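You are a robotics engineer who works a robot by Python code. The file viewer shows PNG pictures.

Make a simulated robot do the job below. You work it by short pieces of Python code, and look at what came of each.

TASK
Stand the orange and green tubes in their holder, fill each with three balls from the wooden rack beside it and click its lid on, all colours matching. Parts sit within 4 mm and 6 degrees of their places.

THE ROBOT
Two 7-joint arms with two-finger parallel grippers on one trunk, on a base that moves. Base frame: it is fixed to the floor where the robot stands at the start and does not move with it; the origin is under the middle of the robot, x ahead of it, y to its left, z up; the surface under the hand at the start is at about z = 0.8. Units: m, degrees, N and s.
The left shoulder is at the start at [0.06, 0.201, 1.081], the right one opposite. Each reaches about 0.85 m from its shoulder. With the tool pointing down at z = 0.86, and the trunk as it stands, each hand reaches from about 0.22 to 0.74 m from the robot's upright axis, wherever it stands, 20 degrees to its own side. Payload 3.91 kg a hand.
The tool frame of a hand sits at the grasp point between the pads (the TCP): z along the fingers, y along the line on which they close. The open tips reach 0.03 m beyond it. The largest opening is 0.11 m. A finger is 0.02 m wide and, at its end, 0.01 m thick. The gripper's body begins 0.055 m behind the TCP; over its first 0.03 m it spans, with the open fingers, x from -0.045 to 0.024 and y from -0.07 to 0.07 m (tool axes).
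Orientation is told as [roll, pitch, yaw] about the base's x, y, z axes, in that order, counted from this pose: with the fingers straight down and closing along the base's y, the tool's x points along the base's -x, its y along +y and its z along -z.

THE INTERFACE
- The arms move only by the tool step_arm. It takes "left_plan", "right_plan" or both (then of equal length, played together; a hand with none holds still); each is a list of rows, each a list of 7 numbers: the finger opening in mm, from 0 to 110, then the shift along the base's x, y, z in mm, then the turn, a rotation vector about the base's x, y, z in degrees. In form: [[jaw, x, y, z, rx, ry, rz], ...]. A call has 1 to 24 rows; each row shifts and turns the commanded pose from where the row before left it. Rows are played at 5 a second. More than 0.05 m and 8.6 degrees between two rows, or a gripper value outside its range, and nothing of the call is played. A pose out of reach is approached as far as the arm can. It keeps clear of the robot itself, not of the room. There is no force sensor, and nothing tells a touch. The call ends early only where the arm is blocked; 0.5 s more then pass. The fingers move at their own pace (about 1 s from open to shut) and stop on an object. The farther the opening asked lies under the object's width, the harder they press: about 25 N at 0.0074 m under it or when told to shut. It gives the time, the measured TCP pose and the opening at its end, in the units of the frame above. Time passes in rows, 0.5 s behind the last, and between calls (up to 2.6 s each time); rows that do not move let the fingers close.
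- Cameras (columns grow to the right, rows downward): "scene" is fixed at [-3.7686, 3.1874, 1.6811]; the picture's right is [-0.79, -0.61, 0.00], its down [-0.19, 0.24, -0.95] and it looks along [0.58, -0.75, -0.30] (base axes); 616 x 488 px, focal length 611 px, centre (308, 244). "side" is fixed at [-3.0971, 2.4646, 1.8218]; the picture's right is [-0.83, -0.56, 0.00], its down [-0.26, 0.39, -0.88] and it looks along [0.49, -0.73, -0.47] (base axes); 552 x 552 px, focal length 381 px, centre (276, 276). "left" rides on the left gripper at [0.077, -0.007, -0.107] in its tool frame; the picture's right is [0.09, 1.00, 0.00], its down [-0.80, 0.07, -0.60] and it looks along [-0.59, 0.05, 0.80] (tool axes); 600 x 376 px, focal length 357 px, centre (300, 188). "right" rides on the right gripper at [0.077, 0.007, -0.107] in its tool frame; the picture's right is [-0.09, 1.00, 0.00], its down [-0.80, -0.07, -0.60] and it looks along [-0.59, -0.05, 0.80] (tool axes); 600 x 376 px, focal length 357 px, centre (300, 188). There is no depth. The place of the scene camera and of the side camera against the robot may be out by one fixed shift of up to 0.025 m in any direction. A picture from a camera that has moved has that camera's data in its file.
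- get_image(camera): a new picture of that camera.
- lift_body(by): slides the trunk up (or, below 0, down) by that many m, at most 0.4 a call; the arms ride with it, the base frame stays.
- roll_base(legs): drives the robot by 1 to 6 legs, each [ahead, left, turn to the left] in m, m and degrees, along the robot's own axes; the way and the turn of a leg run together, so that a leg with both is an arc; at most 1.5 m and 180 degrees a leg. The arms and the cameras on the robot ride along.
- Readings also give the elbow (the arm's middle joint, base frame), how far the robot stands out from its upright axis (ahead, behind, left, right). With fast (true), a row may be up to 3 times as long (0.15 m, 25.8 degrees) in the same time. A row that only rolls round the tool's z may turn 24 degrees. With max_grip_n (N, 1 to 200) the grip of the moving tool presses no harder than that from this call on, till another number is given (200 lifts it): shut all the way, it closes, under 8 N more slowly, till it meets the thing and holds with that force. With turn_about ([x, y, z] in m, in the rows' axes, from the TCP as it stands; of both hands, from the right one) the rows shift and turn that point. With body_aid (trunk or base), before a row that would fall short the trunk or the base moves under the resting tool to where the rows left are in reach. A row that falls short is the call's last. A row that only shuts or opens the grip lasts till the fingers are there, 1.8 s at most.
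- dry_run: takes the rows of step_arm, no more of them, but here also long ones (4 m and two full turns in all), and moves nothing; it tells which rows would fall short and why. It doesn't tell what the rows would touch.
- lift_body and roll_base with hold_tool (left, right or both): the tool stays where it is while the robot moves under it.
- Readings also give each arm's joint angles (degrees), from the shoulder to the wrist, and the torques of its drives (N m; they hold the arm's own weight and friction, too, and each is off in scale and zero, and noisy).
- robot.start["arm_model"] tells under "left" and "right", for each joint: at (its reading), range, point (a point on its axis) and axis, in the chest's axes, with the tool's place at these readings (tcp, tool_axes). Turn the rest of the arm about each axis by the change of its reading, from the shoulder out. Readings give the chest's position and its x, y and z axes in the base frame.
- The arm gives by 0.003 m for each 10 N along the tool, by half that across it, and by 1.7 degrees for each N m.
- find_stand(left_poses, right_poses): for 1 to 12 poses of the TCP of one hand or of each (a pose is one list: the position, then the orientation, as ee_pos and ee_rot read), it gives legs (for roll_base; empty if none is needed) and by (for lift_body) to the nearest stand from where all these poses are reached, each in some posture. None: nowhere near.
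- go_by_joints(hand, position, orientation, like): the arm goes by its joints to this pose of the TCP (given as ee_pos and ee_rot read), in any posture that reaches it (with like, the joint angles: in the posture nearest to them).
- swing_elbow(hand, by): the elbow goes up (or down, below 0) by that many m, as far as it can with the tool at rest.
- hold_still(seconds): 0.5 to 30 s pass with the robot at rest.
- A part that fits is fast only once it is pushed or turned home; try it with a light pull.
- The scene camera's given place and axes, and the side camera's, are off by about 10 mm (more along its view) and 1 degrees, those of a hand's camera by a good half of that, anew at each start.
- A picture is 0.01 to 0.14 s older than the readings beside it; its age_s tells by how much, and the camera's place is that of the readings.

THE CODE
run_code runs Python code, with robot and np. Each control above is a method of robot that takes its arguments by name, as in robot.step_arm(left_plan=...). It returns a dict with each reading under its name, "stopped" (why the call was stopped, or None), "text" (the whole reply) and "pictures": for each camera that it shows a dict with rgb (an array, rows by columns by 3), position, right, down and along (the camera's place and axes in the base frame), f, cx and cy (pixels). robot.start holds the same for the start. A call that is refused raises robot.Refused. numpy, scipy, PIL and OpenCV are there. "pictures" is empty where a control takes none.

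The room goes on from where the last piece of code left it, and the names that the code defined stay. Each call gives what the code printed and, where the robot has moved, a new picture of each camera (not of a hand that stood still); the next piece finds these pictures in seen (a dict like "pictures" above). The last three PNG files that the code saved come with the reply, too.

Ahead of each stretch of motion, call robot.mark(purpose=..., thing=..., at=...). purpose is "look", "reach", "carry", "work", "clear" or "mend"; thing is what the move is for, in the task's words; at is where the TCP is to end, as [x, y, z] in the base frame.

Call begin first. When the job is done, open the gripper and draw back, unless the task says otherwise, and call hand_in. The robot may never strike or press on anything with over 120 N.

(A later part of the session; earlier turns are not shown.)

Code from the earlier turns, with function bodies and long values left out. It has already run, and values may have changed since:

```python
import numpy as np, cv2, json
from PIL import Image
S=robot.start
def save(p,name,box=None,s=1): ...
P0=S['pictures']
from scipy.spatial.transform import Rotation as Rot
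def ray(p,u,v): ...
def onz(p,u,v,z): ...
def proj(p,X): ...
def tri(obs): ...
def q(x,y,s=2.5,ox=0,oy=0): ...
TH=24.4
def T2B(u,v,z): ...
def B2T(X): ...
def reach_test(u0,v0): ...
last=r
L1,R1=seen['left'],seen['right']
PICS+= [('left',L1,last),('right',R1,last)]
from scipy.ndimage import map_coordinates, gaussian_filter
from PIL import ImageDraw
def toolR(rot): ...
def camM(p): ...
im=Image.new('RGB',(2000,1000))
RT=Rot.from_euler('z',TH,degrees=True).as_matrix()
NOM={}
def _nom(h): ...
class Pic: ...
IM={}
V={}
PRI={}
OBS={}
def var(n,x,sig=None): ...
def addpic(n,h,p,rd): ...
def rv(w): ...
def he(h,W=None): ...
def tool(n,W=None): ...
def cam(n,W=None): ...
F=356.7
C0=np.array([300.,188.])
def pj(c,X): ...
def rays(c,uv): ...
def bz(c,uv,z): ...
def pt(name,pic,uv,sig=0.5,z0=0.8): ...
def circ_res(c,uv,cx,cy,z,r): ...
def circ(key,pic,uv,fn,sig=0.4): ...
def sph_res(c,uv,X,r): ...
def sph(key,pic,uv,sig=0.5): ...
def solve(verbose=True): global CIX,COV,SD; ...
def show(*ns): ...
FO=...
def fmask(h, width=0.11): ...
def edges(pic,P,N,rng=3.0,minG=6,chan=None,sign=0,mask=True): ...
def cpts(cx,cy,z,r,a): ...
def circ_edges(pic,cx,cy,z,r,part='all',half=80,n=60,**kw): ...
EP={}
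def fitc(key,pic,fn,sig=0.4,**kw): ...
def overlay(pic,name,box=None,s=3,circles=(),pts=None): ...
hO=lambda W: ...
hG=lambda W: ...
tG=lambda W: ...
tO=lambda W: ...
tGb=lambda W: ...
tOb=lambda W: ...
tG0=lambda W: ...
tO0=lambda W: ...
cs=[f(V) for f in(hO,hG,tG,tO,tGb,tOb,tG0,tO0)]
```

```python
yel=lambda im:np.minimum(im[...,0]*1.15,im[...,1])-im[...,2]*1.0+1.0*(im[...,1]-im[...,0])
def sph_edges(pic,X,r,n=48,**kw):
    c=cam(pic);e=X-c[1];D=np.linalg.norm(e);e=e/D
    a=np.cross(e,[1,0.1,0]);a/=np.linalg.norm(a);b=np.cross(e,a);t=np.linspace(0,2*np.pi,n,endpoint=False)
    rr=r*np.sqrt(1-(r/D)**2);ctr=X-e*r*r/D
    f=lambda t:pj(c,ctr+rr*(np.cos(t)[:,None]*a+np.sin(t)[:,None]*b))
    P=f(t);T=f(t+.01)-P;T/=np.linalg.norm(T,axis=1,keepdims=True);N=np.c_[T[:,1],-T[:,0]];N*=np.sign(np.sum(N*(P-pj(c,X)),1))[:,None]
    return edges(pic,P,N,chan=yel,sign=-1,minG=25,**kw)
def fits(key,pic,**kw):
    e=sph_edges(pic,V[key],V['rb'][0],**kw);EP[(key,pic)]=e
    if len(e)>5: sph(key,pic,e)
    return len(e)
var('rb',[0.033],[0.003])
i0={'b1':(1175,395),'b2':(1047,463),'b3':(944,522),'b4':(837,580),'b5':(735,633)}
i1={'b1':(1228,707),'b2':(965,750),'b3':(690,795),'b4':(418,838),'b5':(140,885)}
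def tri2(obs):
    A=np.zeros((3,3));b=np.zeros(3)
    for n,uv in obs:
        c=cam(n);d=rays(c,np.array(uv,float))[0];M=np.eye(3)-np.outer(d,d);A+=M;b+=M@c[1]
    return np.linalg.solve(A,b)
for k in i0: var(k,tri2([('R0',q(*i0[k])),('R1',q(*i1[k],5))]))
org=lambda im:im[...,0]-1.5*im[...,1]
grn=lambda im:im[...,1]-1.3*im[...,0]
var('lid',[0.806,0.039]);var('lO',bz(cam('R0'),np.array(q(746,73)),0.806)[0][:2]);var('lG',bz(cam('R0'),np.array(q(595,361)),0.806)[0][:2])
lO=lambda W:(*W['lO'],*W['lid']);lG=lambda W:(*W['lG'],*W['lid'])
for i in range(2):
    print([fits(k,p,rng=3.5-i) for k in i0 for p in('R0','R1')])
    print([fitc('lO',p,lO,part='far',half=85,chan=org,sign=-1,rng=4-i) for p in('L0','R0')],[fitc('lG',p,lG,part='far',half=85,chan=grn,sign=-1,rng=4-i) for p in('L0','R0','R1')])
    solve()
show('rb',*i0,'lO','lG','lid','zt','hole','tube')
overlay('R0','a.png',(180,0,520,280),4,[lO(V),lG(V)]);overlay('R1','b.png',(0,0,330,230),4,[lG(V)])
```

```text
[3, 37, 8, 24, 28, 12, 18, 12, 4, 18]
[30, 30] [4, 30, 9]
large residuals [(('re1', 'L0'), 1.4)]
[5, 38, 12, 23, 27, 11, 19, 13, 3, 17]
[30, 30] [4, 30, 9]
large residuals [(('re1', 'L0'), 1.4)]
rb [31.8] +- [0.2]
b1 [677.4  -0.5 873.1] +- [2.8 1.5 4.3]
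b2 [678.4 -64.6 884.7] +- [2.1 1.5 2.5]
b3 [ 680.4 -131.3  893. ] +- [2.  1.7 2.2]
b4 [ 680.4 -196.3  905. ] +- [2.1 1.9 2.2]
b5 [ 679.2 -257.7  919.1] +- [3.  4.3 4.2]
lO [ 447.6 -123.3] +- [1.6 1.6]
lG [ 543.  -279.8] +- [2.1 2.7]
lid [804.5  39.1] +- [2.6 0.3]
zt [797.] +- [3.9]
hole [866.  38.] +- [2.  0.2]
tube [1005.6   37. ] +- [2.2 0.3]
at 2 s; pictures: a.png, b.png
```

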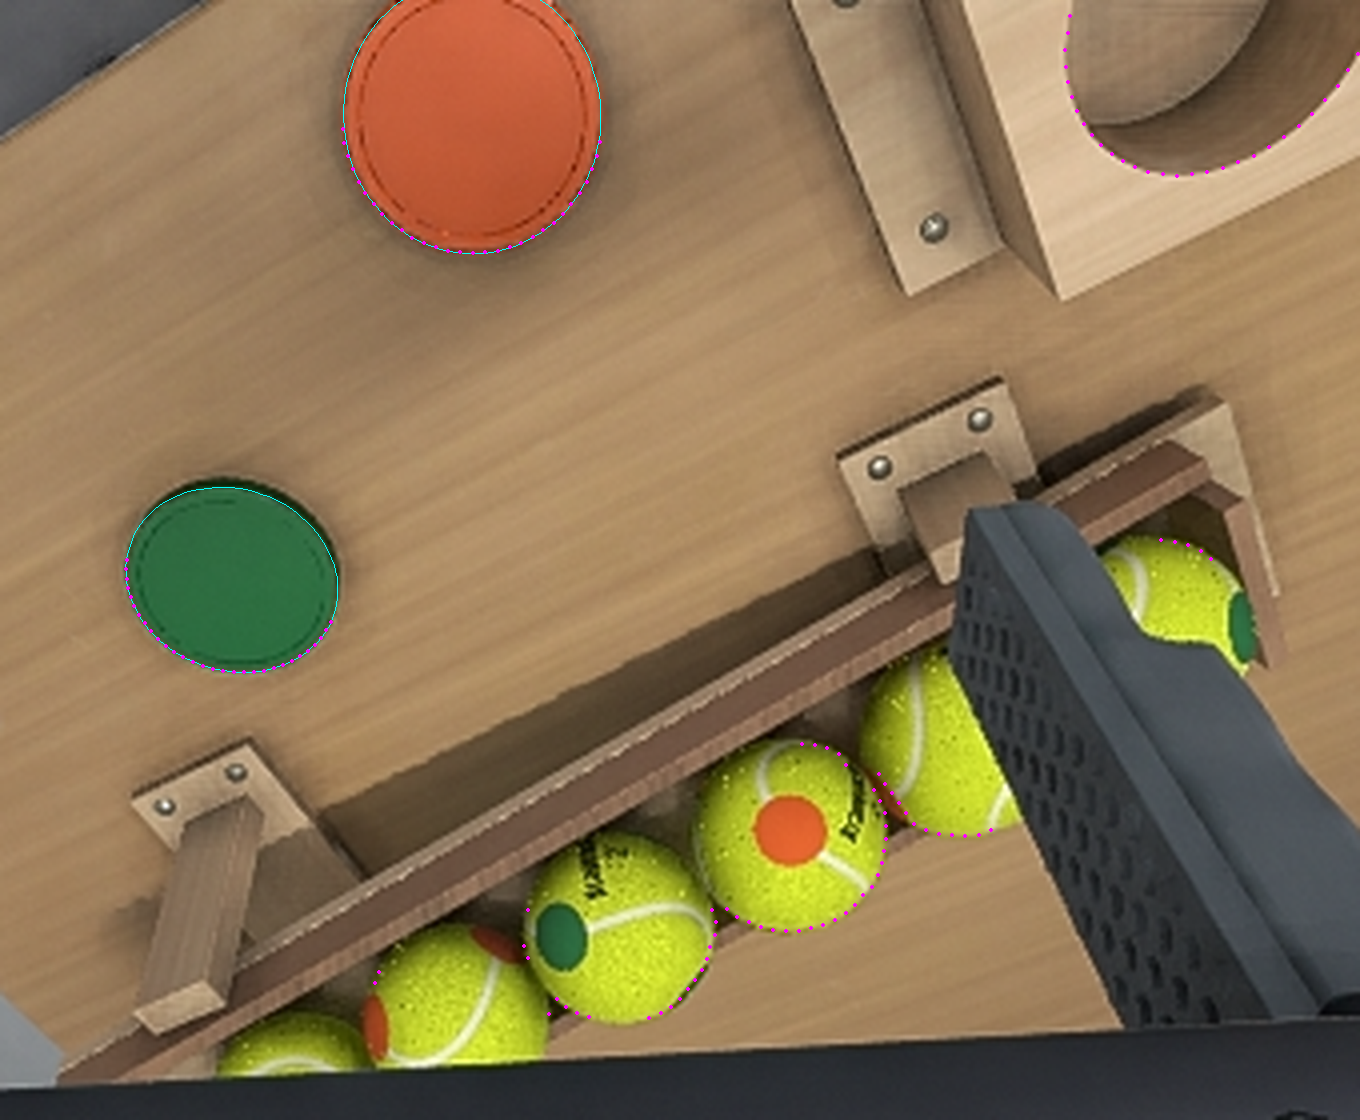

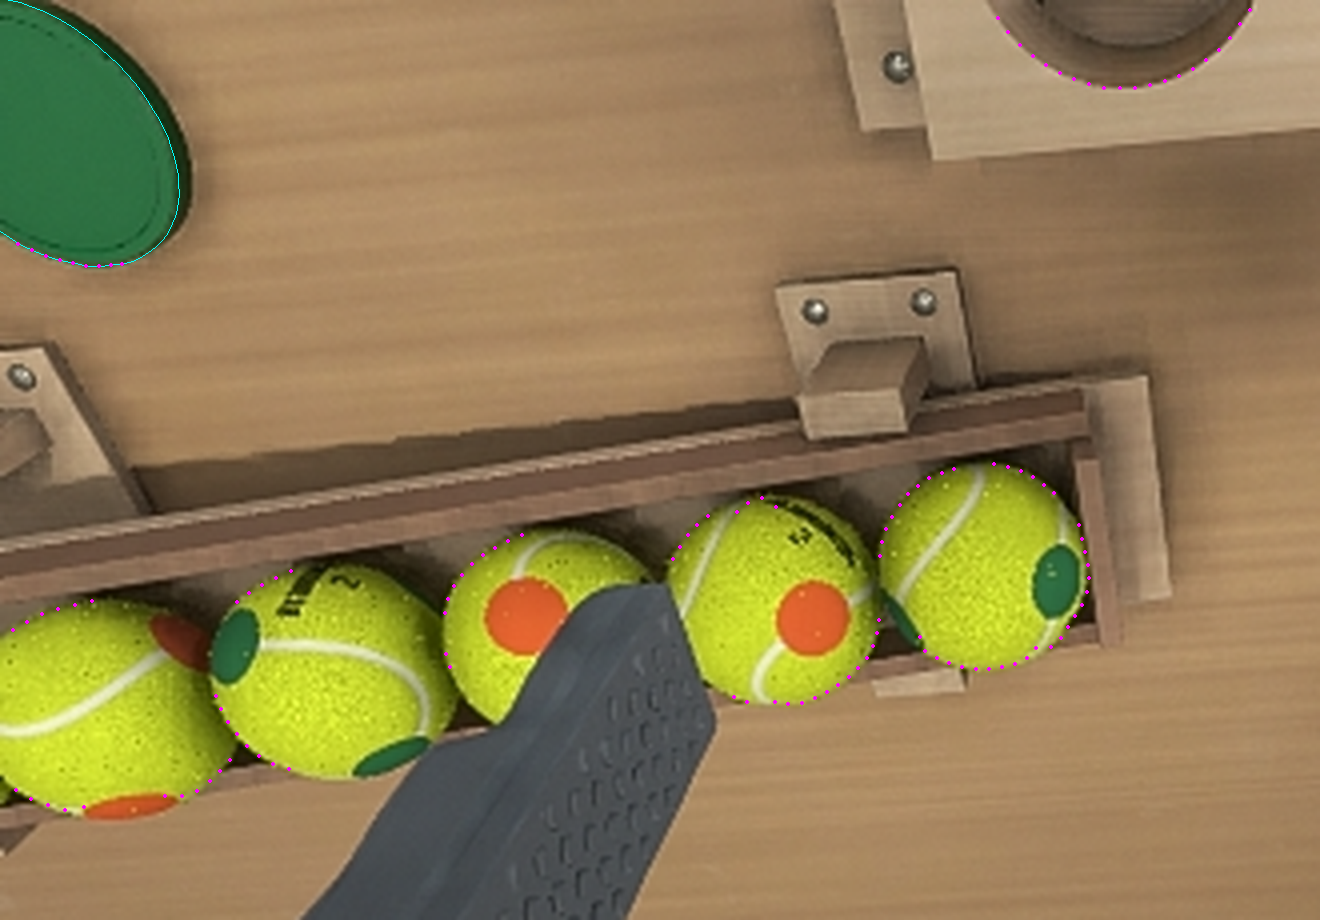

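```python
from scipy.spatial.transform import Slerp
D0=np.diag([-1.,1,-1])
def ori(yaw=0,pitch=0,roll=0): # table-frame tool orientation
    return Rot.from_euler('xyz',[roll,pitch,yaw],degrees=True).as_matrix()@D0
def eul(Rm): return Rot.from_matrix(Rm@D0).as_euler('xyz',degrees=True)
def meas(h,rd): return RT.T@np.array(rd[h+'_ee_pos']),RT.T@toolR(rd[h+'_ee_rot'])
CMD={}
for h,n in(('left','L1'),('right','R1')):
    Rm,t=tool(n);CMD[h]=dict(p=t.copy(),R=Rm.copy(),jaw=110.);print(h,t,eul(Rm))
def path(p0,wps,rad=0.04):
    P=[np.array(p0,float)]+[np.array(w,float) for w in wps]; out=[P[0]]
    for i in range(1,len(P)-1):
        a,b,c=P[i-1],P[i],P[i+1];la,lc=np.linalg.norm(b-a),np.linalg.norm(c-b)
        r_=rad[i-1] if np.ndim(rad) else rad
        ra=min(r_,la*(1 if i==1 else .5));rc=min(r_,lc*(1 if i==len(P)-2 else .5))
        s=b+(a-b)/la*ra;e=b+(c-b)/lc*rc
        out+=[(1-t)**2*s+2*t*(1-t)*b+t*t*e for t in np.linspace(0,1,20)]
    out.append(P[-1]);out=np.array(out)
    s=np.r_[0,np.cumsum(np.linalg.norm(np.diff(out,axis=0),axis=1))]
    return out,s
def prof(n,k0=2.5,k1=3.0):
    i=np.arange(n)+.5;w=np.minimum(1,np.minimum(i/k0,(n-i)/k1));w=np.sin(w*np.pi/2) if n>2 else np.ones(n);return np.cumsum(w)/w.sum()
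def plan(h,wps,Rm=None,jaw=None,n=None,rad=0.04,vmax=0.042,rwin=(0,1),jaw_at=0,st=None,k0=2.5,k1=3.0):
    st=dict(st or CMD[h]); pts,s=path(st['p'],wps,rad); R1_=st['R'] if Rm is None else Rm
    w=Rot.from_matrix(R1_@st['R'].T).as_rotvec();ang=np.degrees(np.linalg.norm(w))
    def fr(f): return np.clip((f-rwin[0])/(rwin[1]-rwin[0]),0,1)
    if n is None:
        for n in range(1,60):
            f=np.r_[0,prof(n,k0,k1)]
            if np.diff(f).max()*s[-1]<=vmax and np.diff(fr(f)).max()*ang<=8.3:break
    f=np.r_[0,prof(n,k0,k1)]
    P=np.stack([np.interp(f*s[-1],s,pts[:,k]) for k in range(3)],1) if s[-1]>1e-9 else np.tile(pts[0],(n+1,1))
    rows=[]
    for i in range(n):
        j=st['jaw'] if(jaw is None or i<jaw_at) else jaw
        rows.append([float(j),*(RT@(P[i+1]-P[i])*1000),*np.degrees(RT@w*(fr(f[i+1])-fr(f[i])))])
    return [[float(x) for x in r] for r in rows],dict(p=P[-1],R=R1_,jaw=st['jaw'] if jaw is None else jaw)
def hold(st,n=1,jaw=None):
    st=dict(st); st['jaw']=st['jaw'] if jaw is None else jaw
    return [[float(st['jaw']),0,0,0,0,0,0] for _ in range(n)],st
LOG=[]
def run(left=None,right=None,dry=False,**kw):
    global last
    pl={h:x for h,x in(('left',left),('right',right)) if x}
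    n=max(len(x[0]) for x in pl.values())
    args={h+'_plan':x[0]+hold(x[1],n-len(x[0]))[0] for h,x in pl.items()}
    if dry: print(n,'rows:',robot.dry_run(**args)['text']);return
    r=robot.step_arm(**args,**kw);last=r
    for h,x in pl.items():
        CMD[h]=x[1];p,Rm=meas(h,r);LOG.append((h,x[1]['p'].copy(),p))
        print(h,n,'rows; cmd',np.round(x[1]['p']*1000,1),'err',np.round((p-x[1]['p'])*1000,1),'rot',np.round(eul(Rm),2),'grip',r[h+'_grip_width'],'q',r[h+'_joint angles'],'tau',r[h+'_joint torques'])
    print('t',r['time_s'],'stopped',r['stopped'],'chest',r['chest position'])
    return r
def mark(purpose,thing,p): robot.mark(purpose=purpose,thing=thing,at=[round(float(x),4) for x in RT@np.array(p)])
pr=plan('right',[(0.68,-0.326,1.05)],ori(90),jaw=90)
pl=plan('left',[(*V['tG'],1.06)],ori(0),n=len(pr[0]))
run(pl,pr,dry=True)
mark('reach','green tube',pl[1]['p'])
r=run(pl,pr);print(r['text'])
```

```text
left [0.3984 0.4213 1.1416] [-0.0677  0.1037  0.1988]
right [0.5488 0.0779 1.1605] [-0.1683  0.1105  0.0885]
13 rows: every row is in reach
left 13 rows; cmd [ 572.7  356.2 1060. ] err [-2.2 -1.1  0.9] rot [-0.1  0.1  0.2] grip 0.1099 q [15.6, 19.1, 5.7, 88.1, -22.9, 70.7, -3.0] tau [-3.78, -12.61, 2.55, -5.66, 0.06, -0.1, 0.1]
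right 13 rows; cmd [ 680. -326. 1050.] err [-2.7 -1.8  2. ] rot [ 0.2 -0.1 90. ] grip 0.0898 q [9.1, 36.8, 4.0, 64.3, -22.8, 77.8, -91.1] tau [-5.48, -14.0, 1.38, -6.83, 0.09, 0.12, 0.01]
t 5.7 stopped None chest [0.1029, 0.0465, 1.0797]
time_s: 5.7
left_ee_pos: [0.3728, 0.559, 1.0609]
left_ee_rot: [-0.1, 0.1, 24.6]
left_grip_width: 0.1099
left_joint angles: [15.6, 19.1, 5.7, 88.1, -22.9, 70.7, -3.0]
left_joint torques: [-3.78, -12.61, 2.55, -5.66, 0.06, -0.1, 0.1]
left_elbow: [0.112, 0.4226, 1.3702]
right_ee_pos: [0.7522, -0.0187, 1.052]
right_ee_rot: [0.2, -0.1, 114.4]
right_grip_width: 0.0898
right_joint angles: [9.1, 36.8, 4.0, 64.3, -22.8, 77.8, -91.1]
right_joint torques: [-5.48, -14.0, 1.38, -6.83, 0.09, 0.12, 0.01]
right_elbow: [0.4726, -0.14, 1.3228]
left joints allow a turn about the tool's z of: [180.0, -240.0]
right joints allow a turn about the tool's z of: [300.0, -90.0]
trunk travel left (down, up): [-0.525, 0.065]
robot x, y, heading: [0.1003, 0.0475, 24.4]
stands out: [0.627, 0.287, 0.424, 0.433]
chest position: [0.1029, 0.0465, 1.0797]
chest axes: [[0.9095, 0.4156, -0.0021], [-0.4156, 0.9095, -0.0001], [0.0019, 0.001, 1.0]]
at 6 s; pictures: scene, right, left, side
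```

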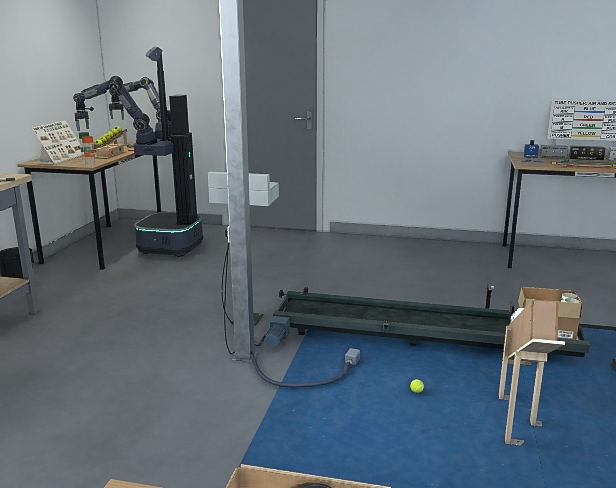

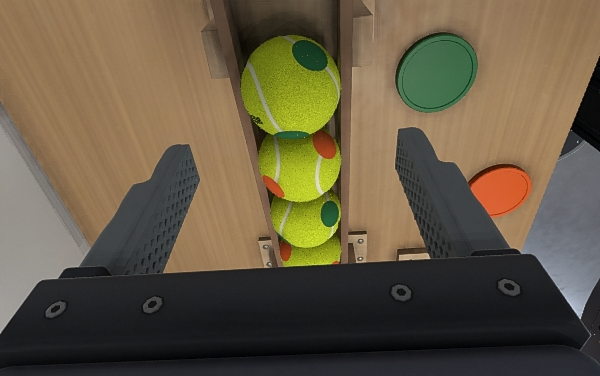

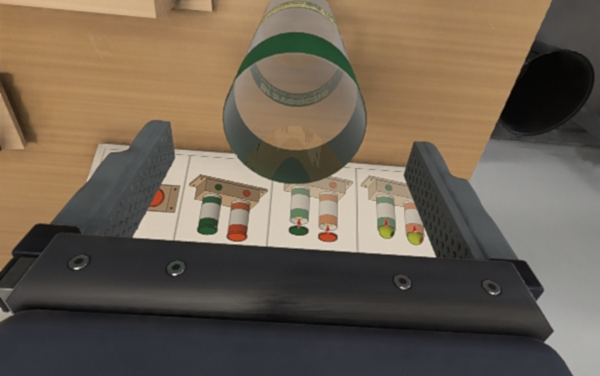

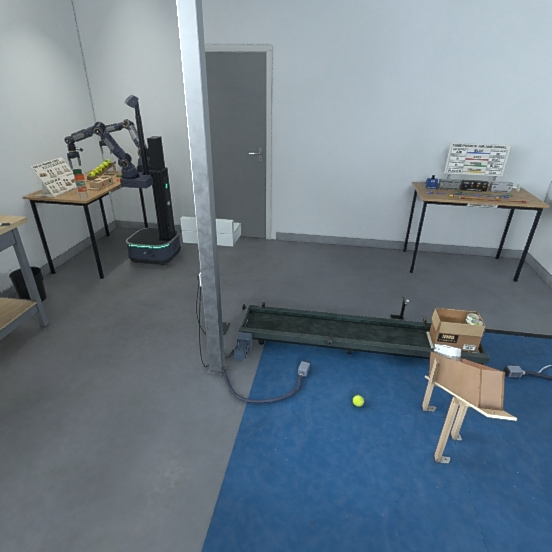

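```python
addpic('L2','left',seen['left'],last);addpic('R2','right',seen['right'],last)
for n in('L2','R2'): print(IM[n].t,eul(IM[n].R),RT.T@(IM[n].p['position']))
var('b6',[0.68,-0.326,0.927])
overlay('L2','a.png',(0,0,420,240),4,[tG(V),tGb(V)],[V[k] for k in('hp2','re1','re2','card')])
overlay('R2','b.png',(180,0,560,280),4.5,[lG(V),lO(V)],[V[k] for k in('rs1','rs2','b6','b5','b4','hp4','hs4')])
```

```text
[0.5711 0.355  1.0612] [-0.1441  0.1278  0.1627] [0.4951 0.3477 1.1682]
[ 0.6776 -0.3285  1.0518] [ 0.2252 -0.1209 89.9742] [ 0.6709 -0.4065  1.158 ]
at 6 s; pictures: a.png, b.png
```

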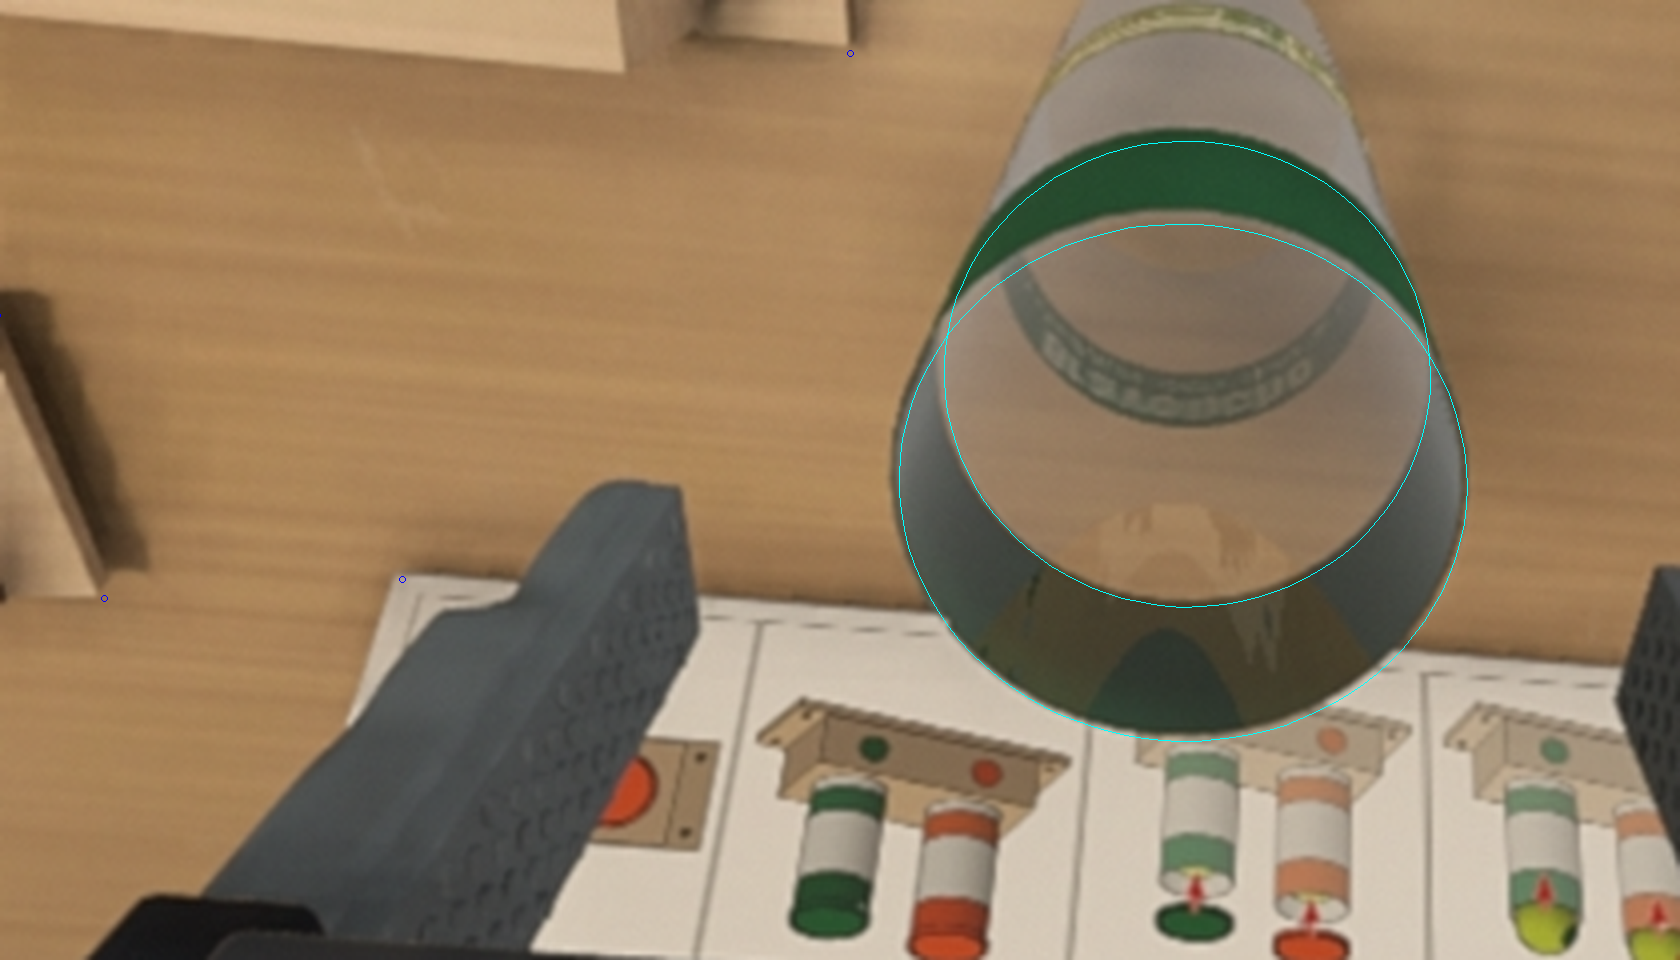

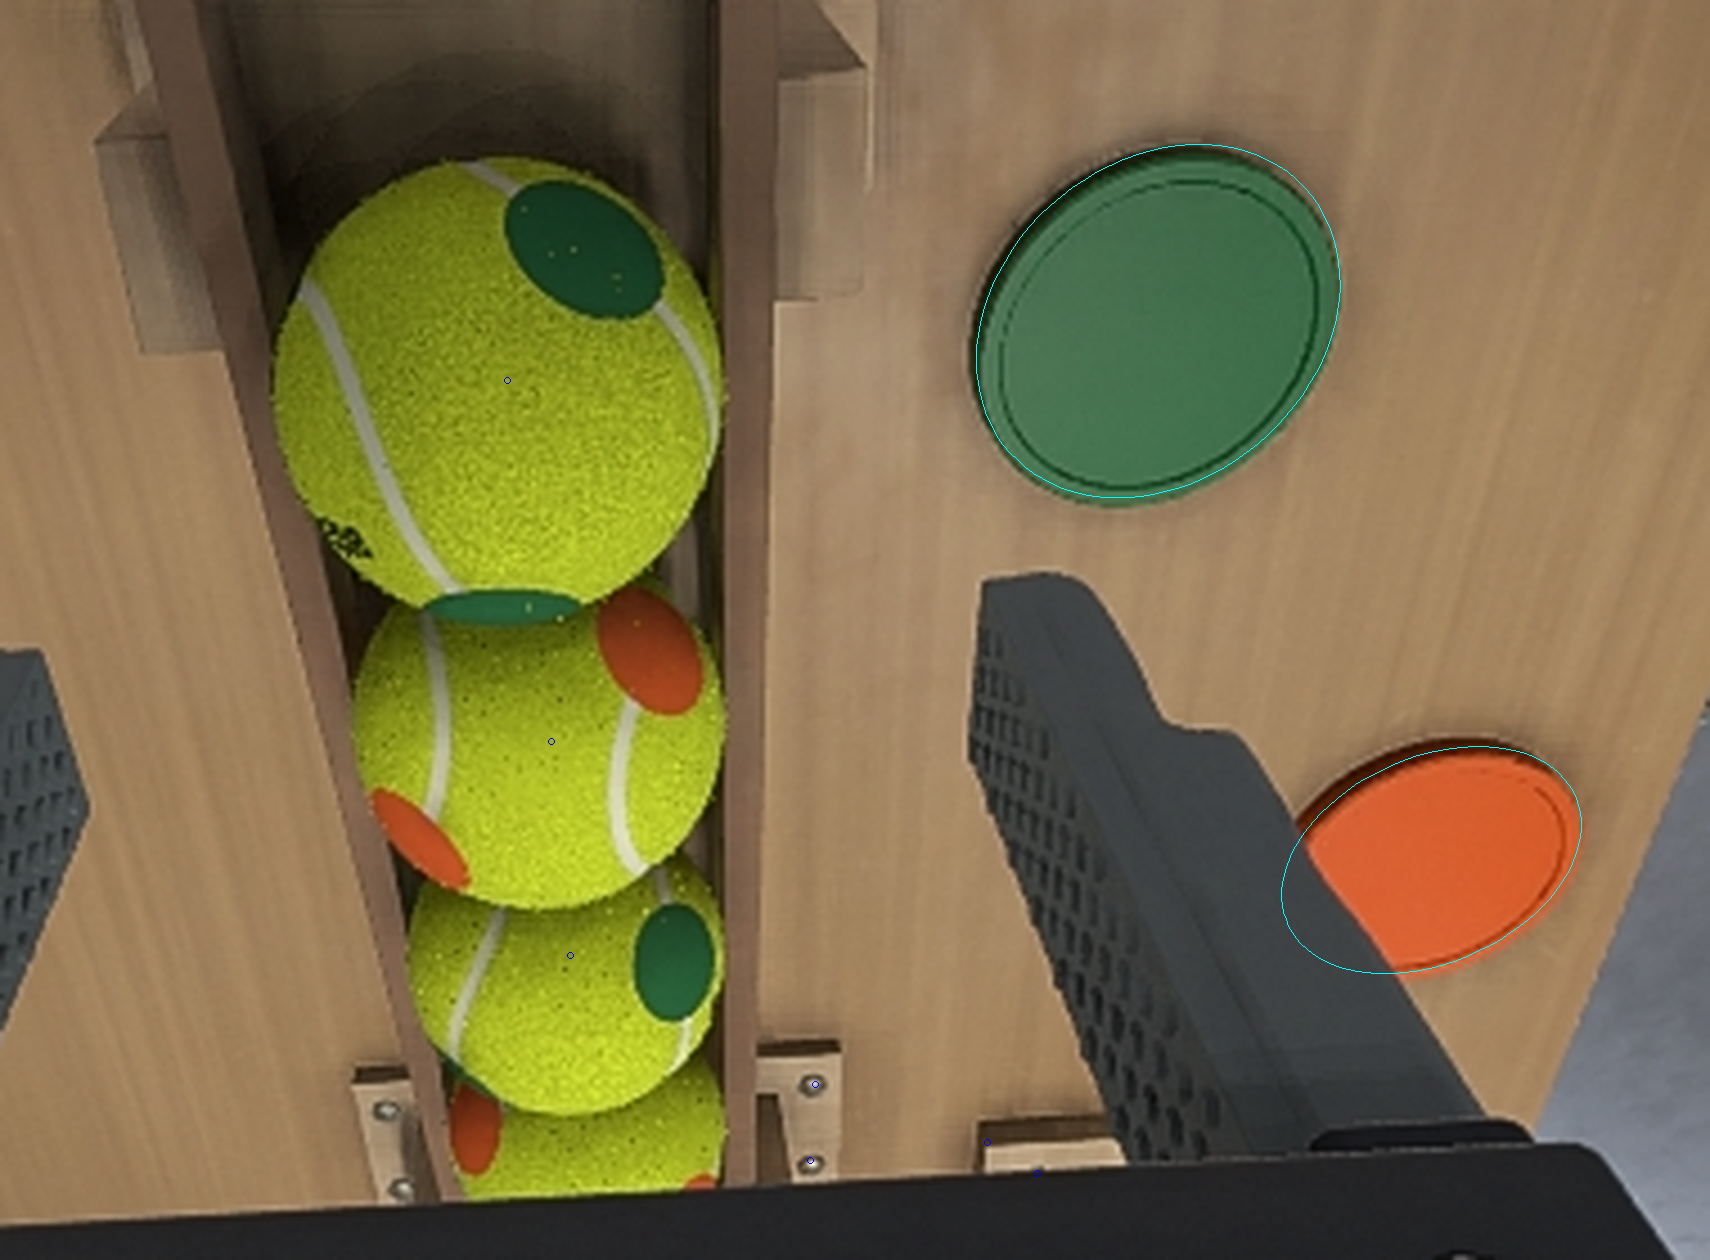

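```python
for n,a in dict(hp2=(849,45),re2=(100,596),card=(395,574),hc3=(624,72)).items(): pt(n,'L2',q(*a,4),0.5,0.865)
pt('hc3','L0',q(854,536,4,100,0),0.5)
for n,a in dict(rs1=(813,1085),rs2=(811,1163),hp4=(986,1147)).items(): pt(n,'R2',q(*a,4.5,180,0),0.5)
pt('re1','L0',q(457,794,4,100,0),0.8);pt('re2','L0',q(549,946,4,100,0),0.8)
# balls in a straight evenly spaced row
var('brow',[0.68,0.0,0.873,0,-0.0652,0.0107])
for i in range(6): OBS[('row',i)]=lambda W,i=i:(W['b%d'%(i+1)]-W['brow'][:3]-i*W['brow'][3:])/np.array([.001,.0004,.0004])
for i in range(3):
    g=[5,3,2][i]
    fitc('tG','L2',tG,rng=g);fitc('tGb','L2',tGb,part='near',half=70,chan=grn,sign=-1,rng=g)
    fitc('tO','L1',tO,rng=2);fitc('tOb','L1',tOb,part='near',half=70,chan=org,sign=-1,rng=2)
    fitc('tG','L0',tG,rng=2);fitc('tGb','L0',tGb,part='near',half=70,chan=grn,sign=-1,rng=2)
    fitc('tG','L1',tG,rng=2,part='near',half=60);fitc('tGb','L1',tGb,part='near',half=70,chan=grn,sign=-1,rng=2)
    fitc('lG','R2',lG,part='far',half=88,chan=grn,sign=-1,rng=g);fitc('lO','R2',lO,part='far',half=88,chan=org,sign=-1,rng=g)
    [fits(k,'R2',rng=g) for k in('b6',)]
    solve()
show('heleft','heright','fing','hO','hG','hole','tG','tO','tube','zb','zt','rb','brow','b6','lO','lG','lid','hs1','hs2','hs4','rs1','rs2','hp2','hp4')
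print([np.round(V['d'+n]*1000,1) for n in IM])
overlay('L2','a.png',(200,0,400,200),6,[tG(V),tGb(V)])
overlay('R2','b.png',(180,0,560,280),4.5,[lG(V),lO(V)],[V[k] for k in('rs1','rs2','b6','b5','b4','hp4','hs4')])
```

```text
large residuals [(('b2', 'R0'), 1.4), (('b6', 'R2'), 2.6)]
large residuals [(('b2', 'R0'), 1.4), (('b6', 'R2'), 1.8)]
large residuals [(('b2', 'R0'), 1.5)]
heleft [ 7.3  4.4 -6.9  7.1 -0.5  0.5] +- [0.7 0.3 1.3 1.6 2.1 1.6]
heright [ 4.6  3.4  0.5  6.4  3.3 -2.1] +- [0.7 0.3 1.3 1.6 2.4 1.5]
fing [ 9.3 54.9 30.2] +- [0.1 0.3 1. ]
hO [506.3 185.1] +- [0.6 0.4]
hG [506.8  61. ] +- [0.6 0.4]
hole [867.1  38. ] +- [1.4 0.1]
tG [572.4 355.6] +- [0.8 0.4]
tO [436.2 527. ] +- [0.7 0.7]
tube [1005.9   37.4] +- [1.5 0.1]
zb [967.7] +- [1.6]
zt [798.1] +- [2.7]
rb [32.] +- [0.1]
brow [679.9  -1.2 869.5   0.2 -64.8  12.3] +- [1.2 0.7 2.1 0.3 0.2 0.4]
b6 [ 680.8 -325.   931.2] +- [0.6 0.7 1.5]
lO [ 447.7 -123.1] +- [0.7 0.6]
lG [ 543.3 -278.8] +- [0.7 0.7]
lid [807.   38.9] +- [1.6 0.2]
hs1 [467.1 258.  810.7] +- [1.2 1.  3.7]
hs2 [543.5 257.6 809. ] +- [1.9 1.1 4.1]
hs4 [544.5 -11.9 809.8] +- [0.9 0.7 2.7]
rs1 [615.1 -54.9 806.2] +- [0.7 0.7 1.8]
rs2 [615.3 -19.  805.2] +- [0.7 0.6 1.7]
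hp2 [560.5 272.5 806.4] +- [1.1 0.8 2.8]
hp4 [561.1 -26.3 809. ] +- [0.7 0.6 1.8]
[array([-0.2,  0.2,  0.6, -1.1,  0.2,  0.6]), array([ 0.3,  0.3, -0.1,  0.1, -1.2,  1.1]), array([-0.1, -0.1, -0.8, -0.7, -0. ,  0.1]), array([-0.5, -0.4,  0.3, -2.1,  0.9,  0.2]), array([0.8, 0.1, 0.5, 0.8, 0.1, 0.4]), array([-0.3, -0.1, -0.5, -0.4,  0.5, -0. ])]
at 6 s; pictures: a.png, b.png
```

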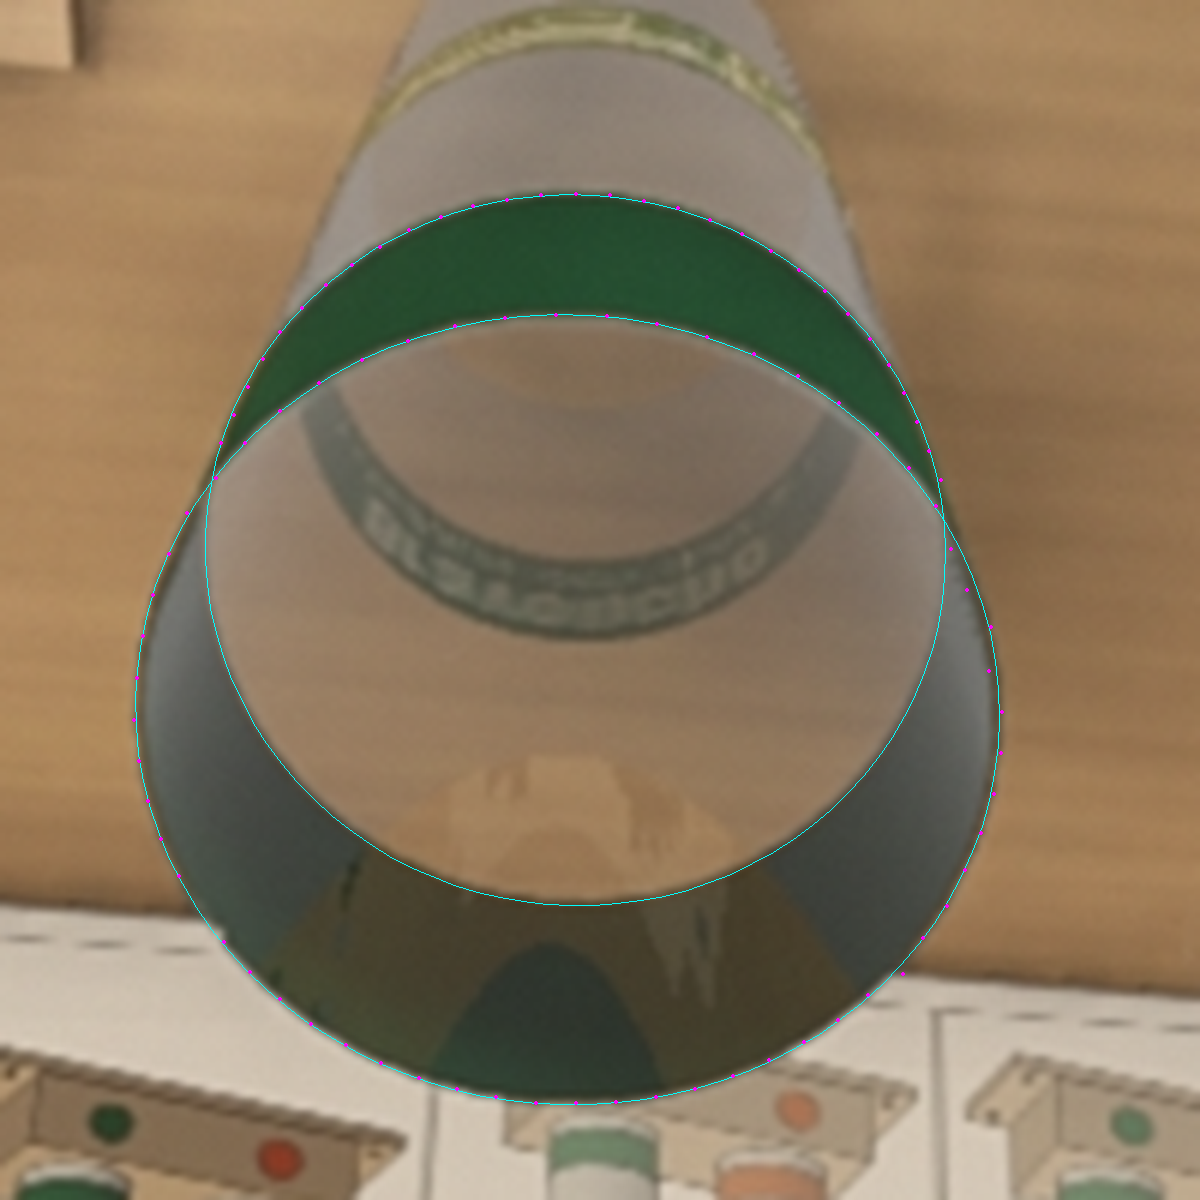

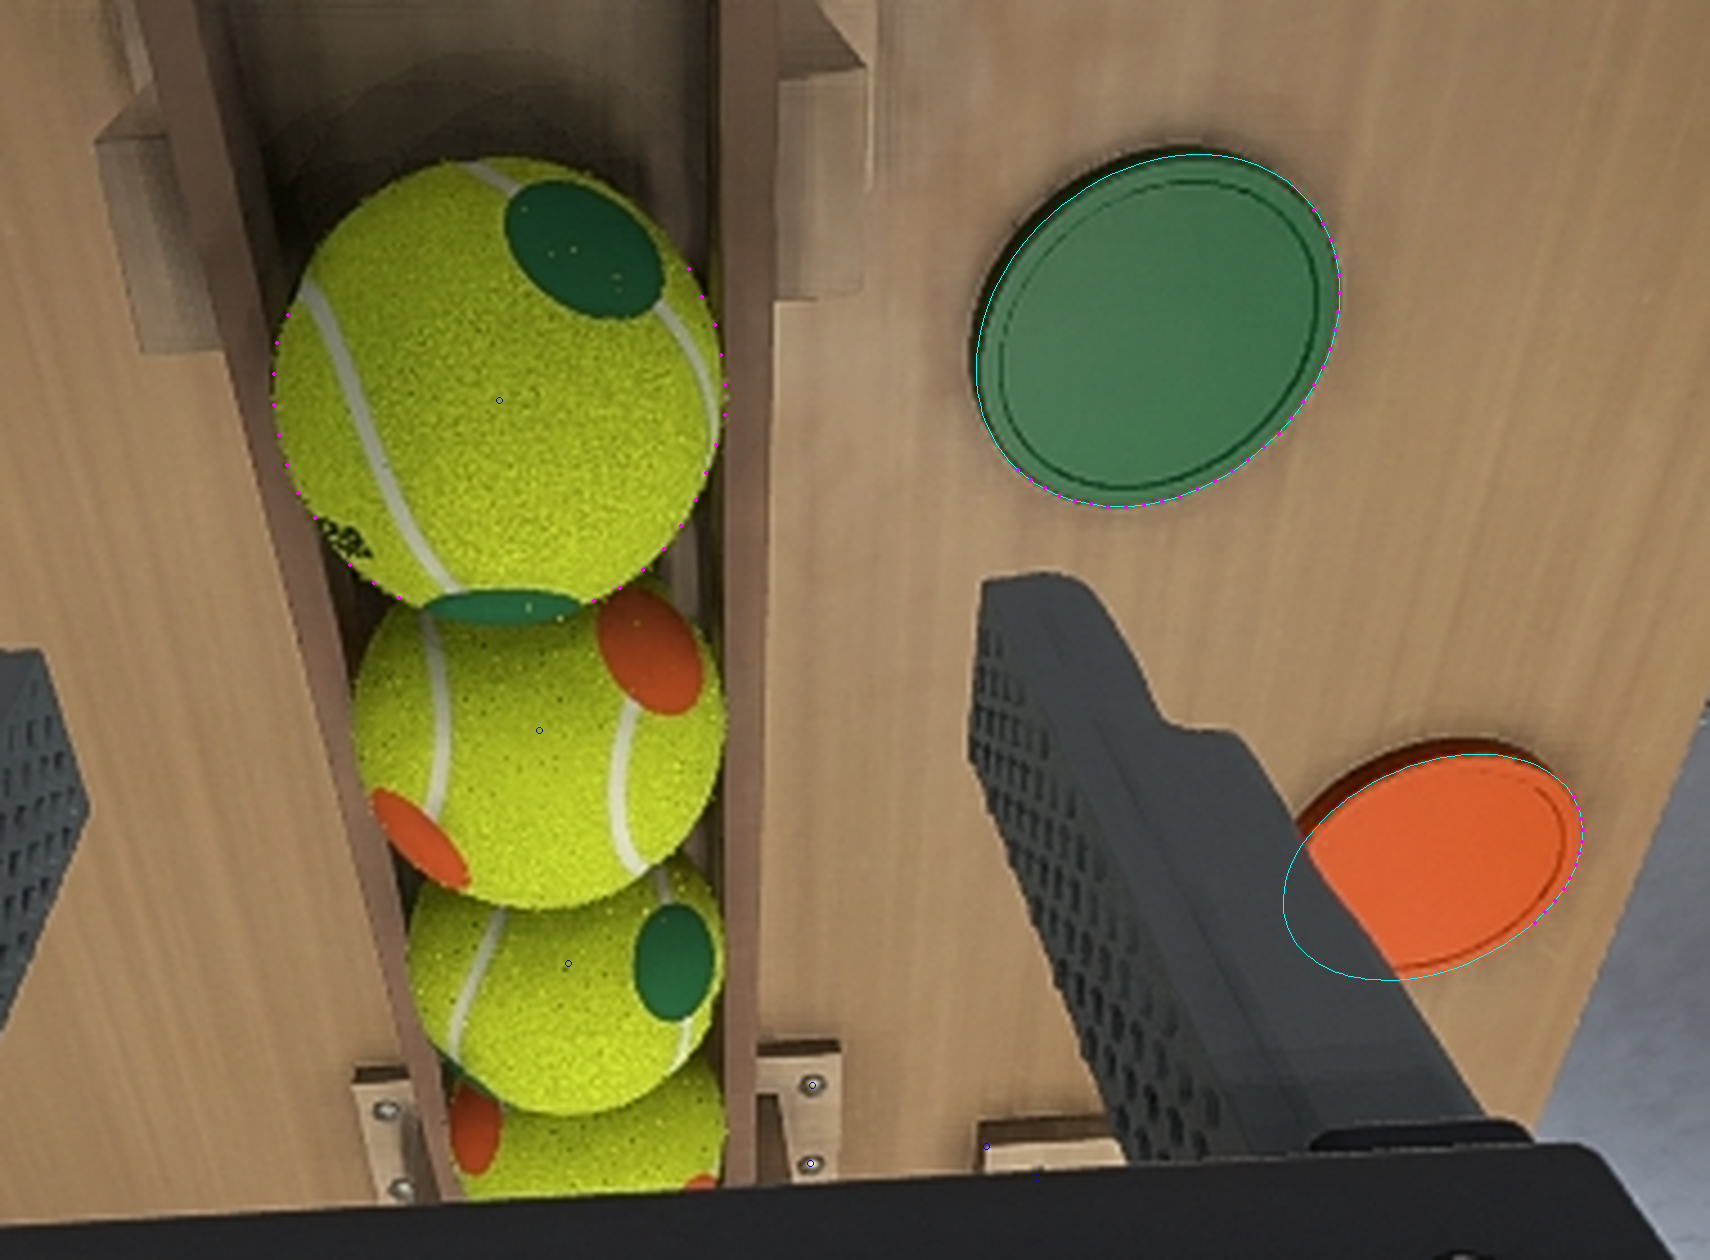

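```python
var('zf',[0.807])
hOf=lambda W:(*W['hO'],W['zf'][0],W['hole'][1]);hGf=lambda W:(*W['hG'],W['zf'][0],W['hole'][1])
for i in range(2):
    print(fitc('hOf','L0',hOf,part='far',half=55,rng=3,minG=3),fitc('hOf','L1',hOf,part='far',half=45,rng=3,minG=3),fitc('hGf','R0',hGf,part='far',half=45,rng=3,minG=3),fitc('hGf','R1',hGf,part='far',half=45,rng=3,minG=3))
    solve()
show('zf','zt','hole','tube','tG')
def anchor(h,n): CMD[h]['p']=tool(n)[1].copy()
anchor('left','L2');anchor('right','R2');print(CMD['left']['p'],CMD['right']['p'])
g=np.array([*V['tG'],0.975])
a=plan('left',[g],vmax=0.025);b=hold(a[1],1,jaw=0)
mark('reach','green tube',g)
r=run((a[0]+b[0],b[1]),max_grip_n=15)
```

```text
30 30 18 16
large residuals [(('b2', 'R0'), 1.5)]
30 30 18 17
large residuals [(('b2', 'R0'), 1.5), (('hGf', 'R1'), 1.7)]
zf [810.2] +- [1.5]
zt [798.1] +- [2.6]
hole [867.1  38. ] +- [1.4 0.1]
tube [1005.8   37.4] +- [1.5 0.1]
tG [572.5 355.6] +- [0.8 0.4]
[0.5719 0.3551 1.0618] [ 0.6773 -0.3286  1.0513]
left 7 rows; cmd [572.5 355.6 975. ] err [-0.6 -0.4 -1.3] rot [0.  0.2 0.2] grip 0.0741 q [17.7, 25.8, 3.3, 94.7, -25.2, 56.8, -1.3] tau [-3.82, -12.92, 2.5, -5.52, 0.11, 0.06, -0.01]
t 8.9 stopped None chest [0.103, 0.0465, 1.0797]
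at 9 s; pictures: scene, left, side
```

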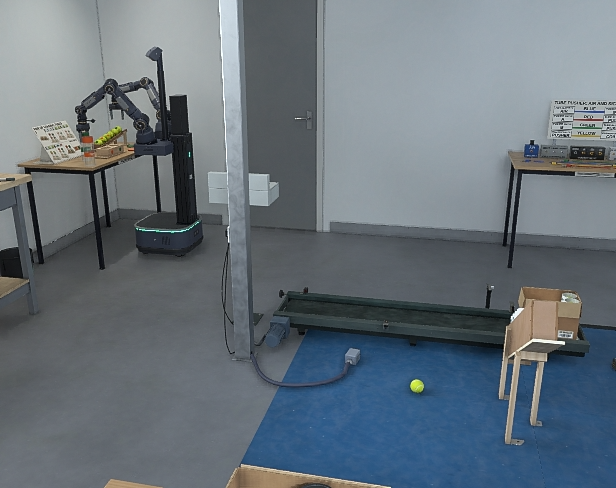

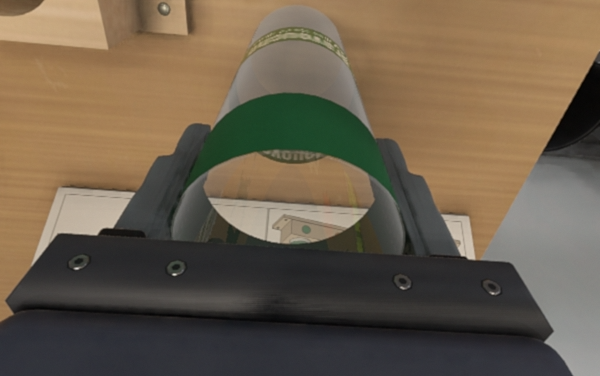

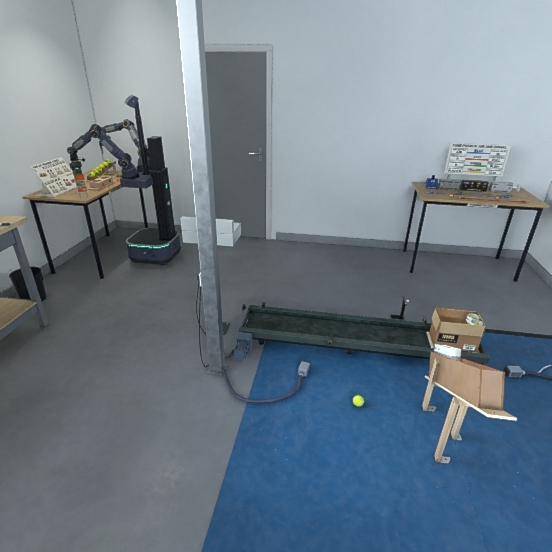

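```python
addpic('L3','left',seen['left'],last)
pt('hs2','L3',(163.5,9.3),0.6);pt('hp2','L3',(187.5,34.3),0.6);pt('hc3','L3',(108.5,49.3),0.6)
var('tG3',V['tG'],[0.0005,0.001])
f1=lambda W:(*W['tG3'],*W['tube']);f2=lambda W:(*W['tG3'],W['zb'][0],W['tube'][1]);f0=lambda W:(*W['tG3'],W['zt'][0],W['r0'][0])
var('r0',[0.0368],[0.0005])
for g_ in(4,2):
    print(fitc('tG3','L3',f1,part='near',half=50,chan=grn,sign=1,rng=g_),fitc('tG3b','L3',f2,part='near',half=55,chan=grn,sign=-1,rng=g_),fitc('tG30','L3',f0,part='near',half=70,rng=g_,minG=3))
    solve()
show('heleft','tG','tG3','tube','zt','r0','hG');print(tool('L3')[1])
overlay('L3','a.png',(80,0,420,240),4,[f1(V),f2(V),f0(V)],[V[k] for k in('hs2','hp2','hc3')])
p=CMD['left']['p']
tgt=np.array([*V['hG'],1.056])
a=plan('left',[(p[0],p[1],1.08),(*V['hG'],1.08),tgt],rad=[0.06,0.03])
run(a,dry=True)
mark('carry','green tube',[*V['hG'],0.986])
r=run(a)
```

```text
20 27 29
large residuals [(('b2', 'R0'), 1.5), (('hGf', 'R1'), 1.7)]
20 27 30
large residuals [(('b2', 'R0'), 1.5), (('hGf', 'R1'), 1.7)]
heleft [ 7.4  4.2 -6.6  6.3 -2.   0.5] +- [0.5 0.3 1.2 1.2 1.8 1.5]
tG [572.7 355.7] +- [0.5 0.3]
tG3 [572.3 354.9] +- [0.4 0.4]
tube [1005.7   37.4] +- [1.3 0.1]
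zt [795.9] +- [2.1]
r0 [36.7] +- [0.2]
hG [507.1  61.1] +- [0.5 0.4]
[0.5717 0.3548 0.9736]
12 rows: every row is in reach
left 12 rows; cmd [ 507.1   61.1 1056. ] err [-1.5 -1.  -1.4] rot [-0.1 -0.1 -0. ] grip 0.0332 q [-16.6, 24.8, 17.4, 103.1, -26.2, 66.8, 46.4] tau [-2.96, -10.22, 2.53, -5.61, -0.06, -0.07, 0.1]
t 12.3 stopped None chest [0.102, 0.0446, 1.0796]
at 12 s; pictures: scene, left, side, a.png
```

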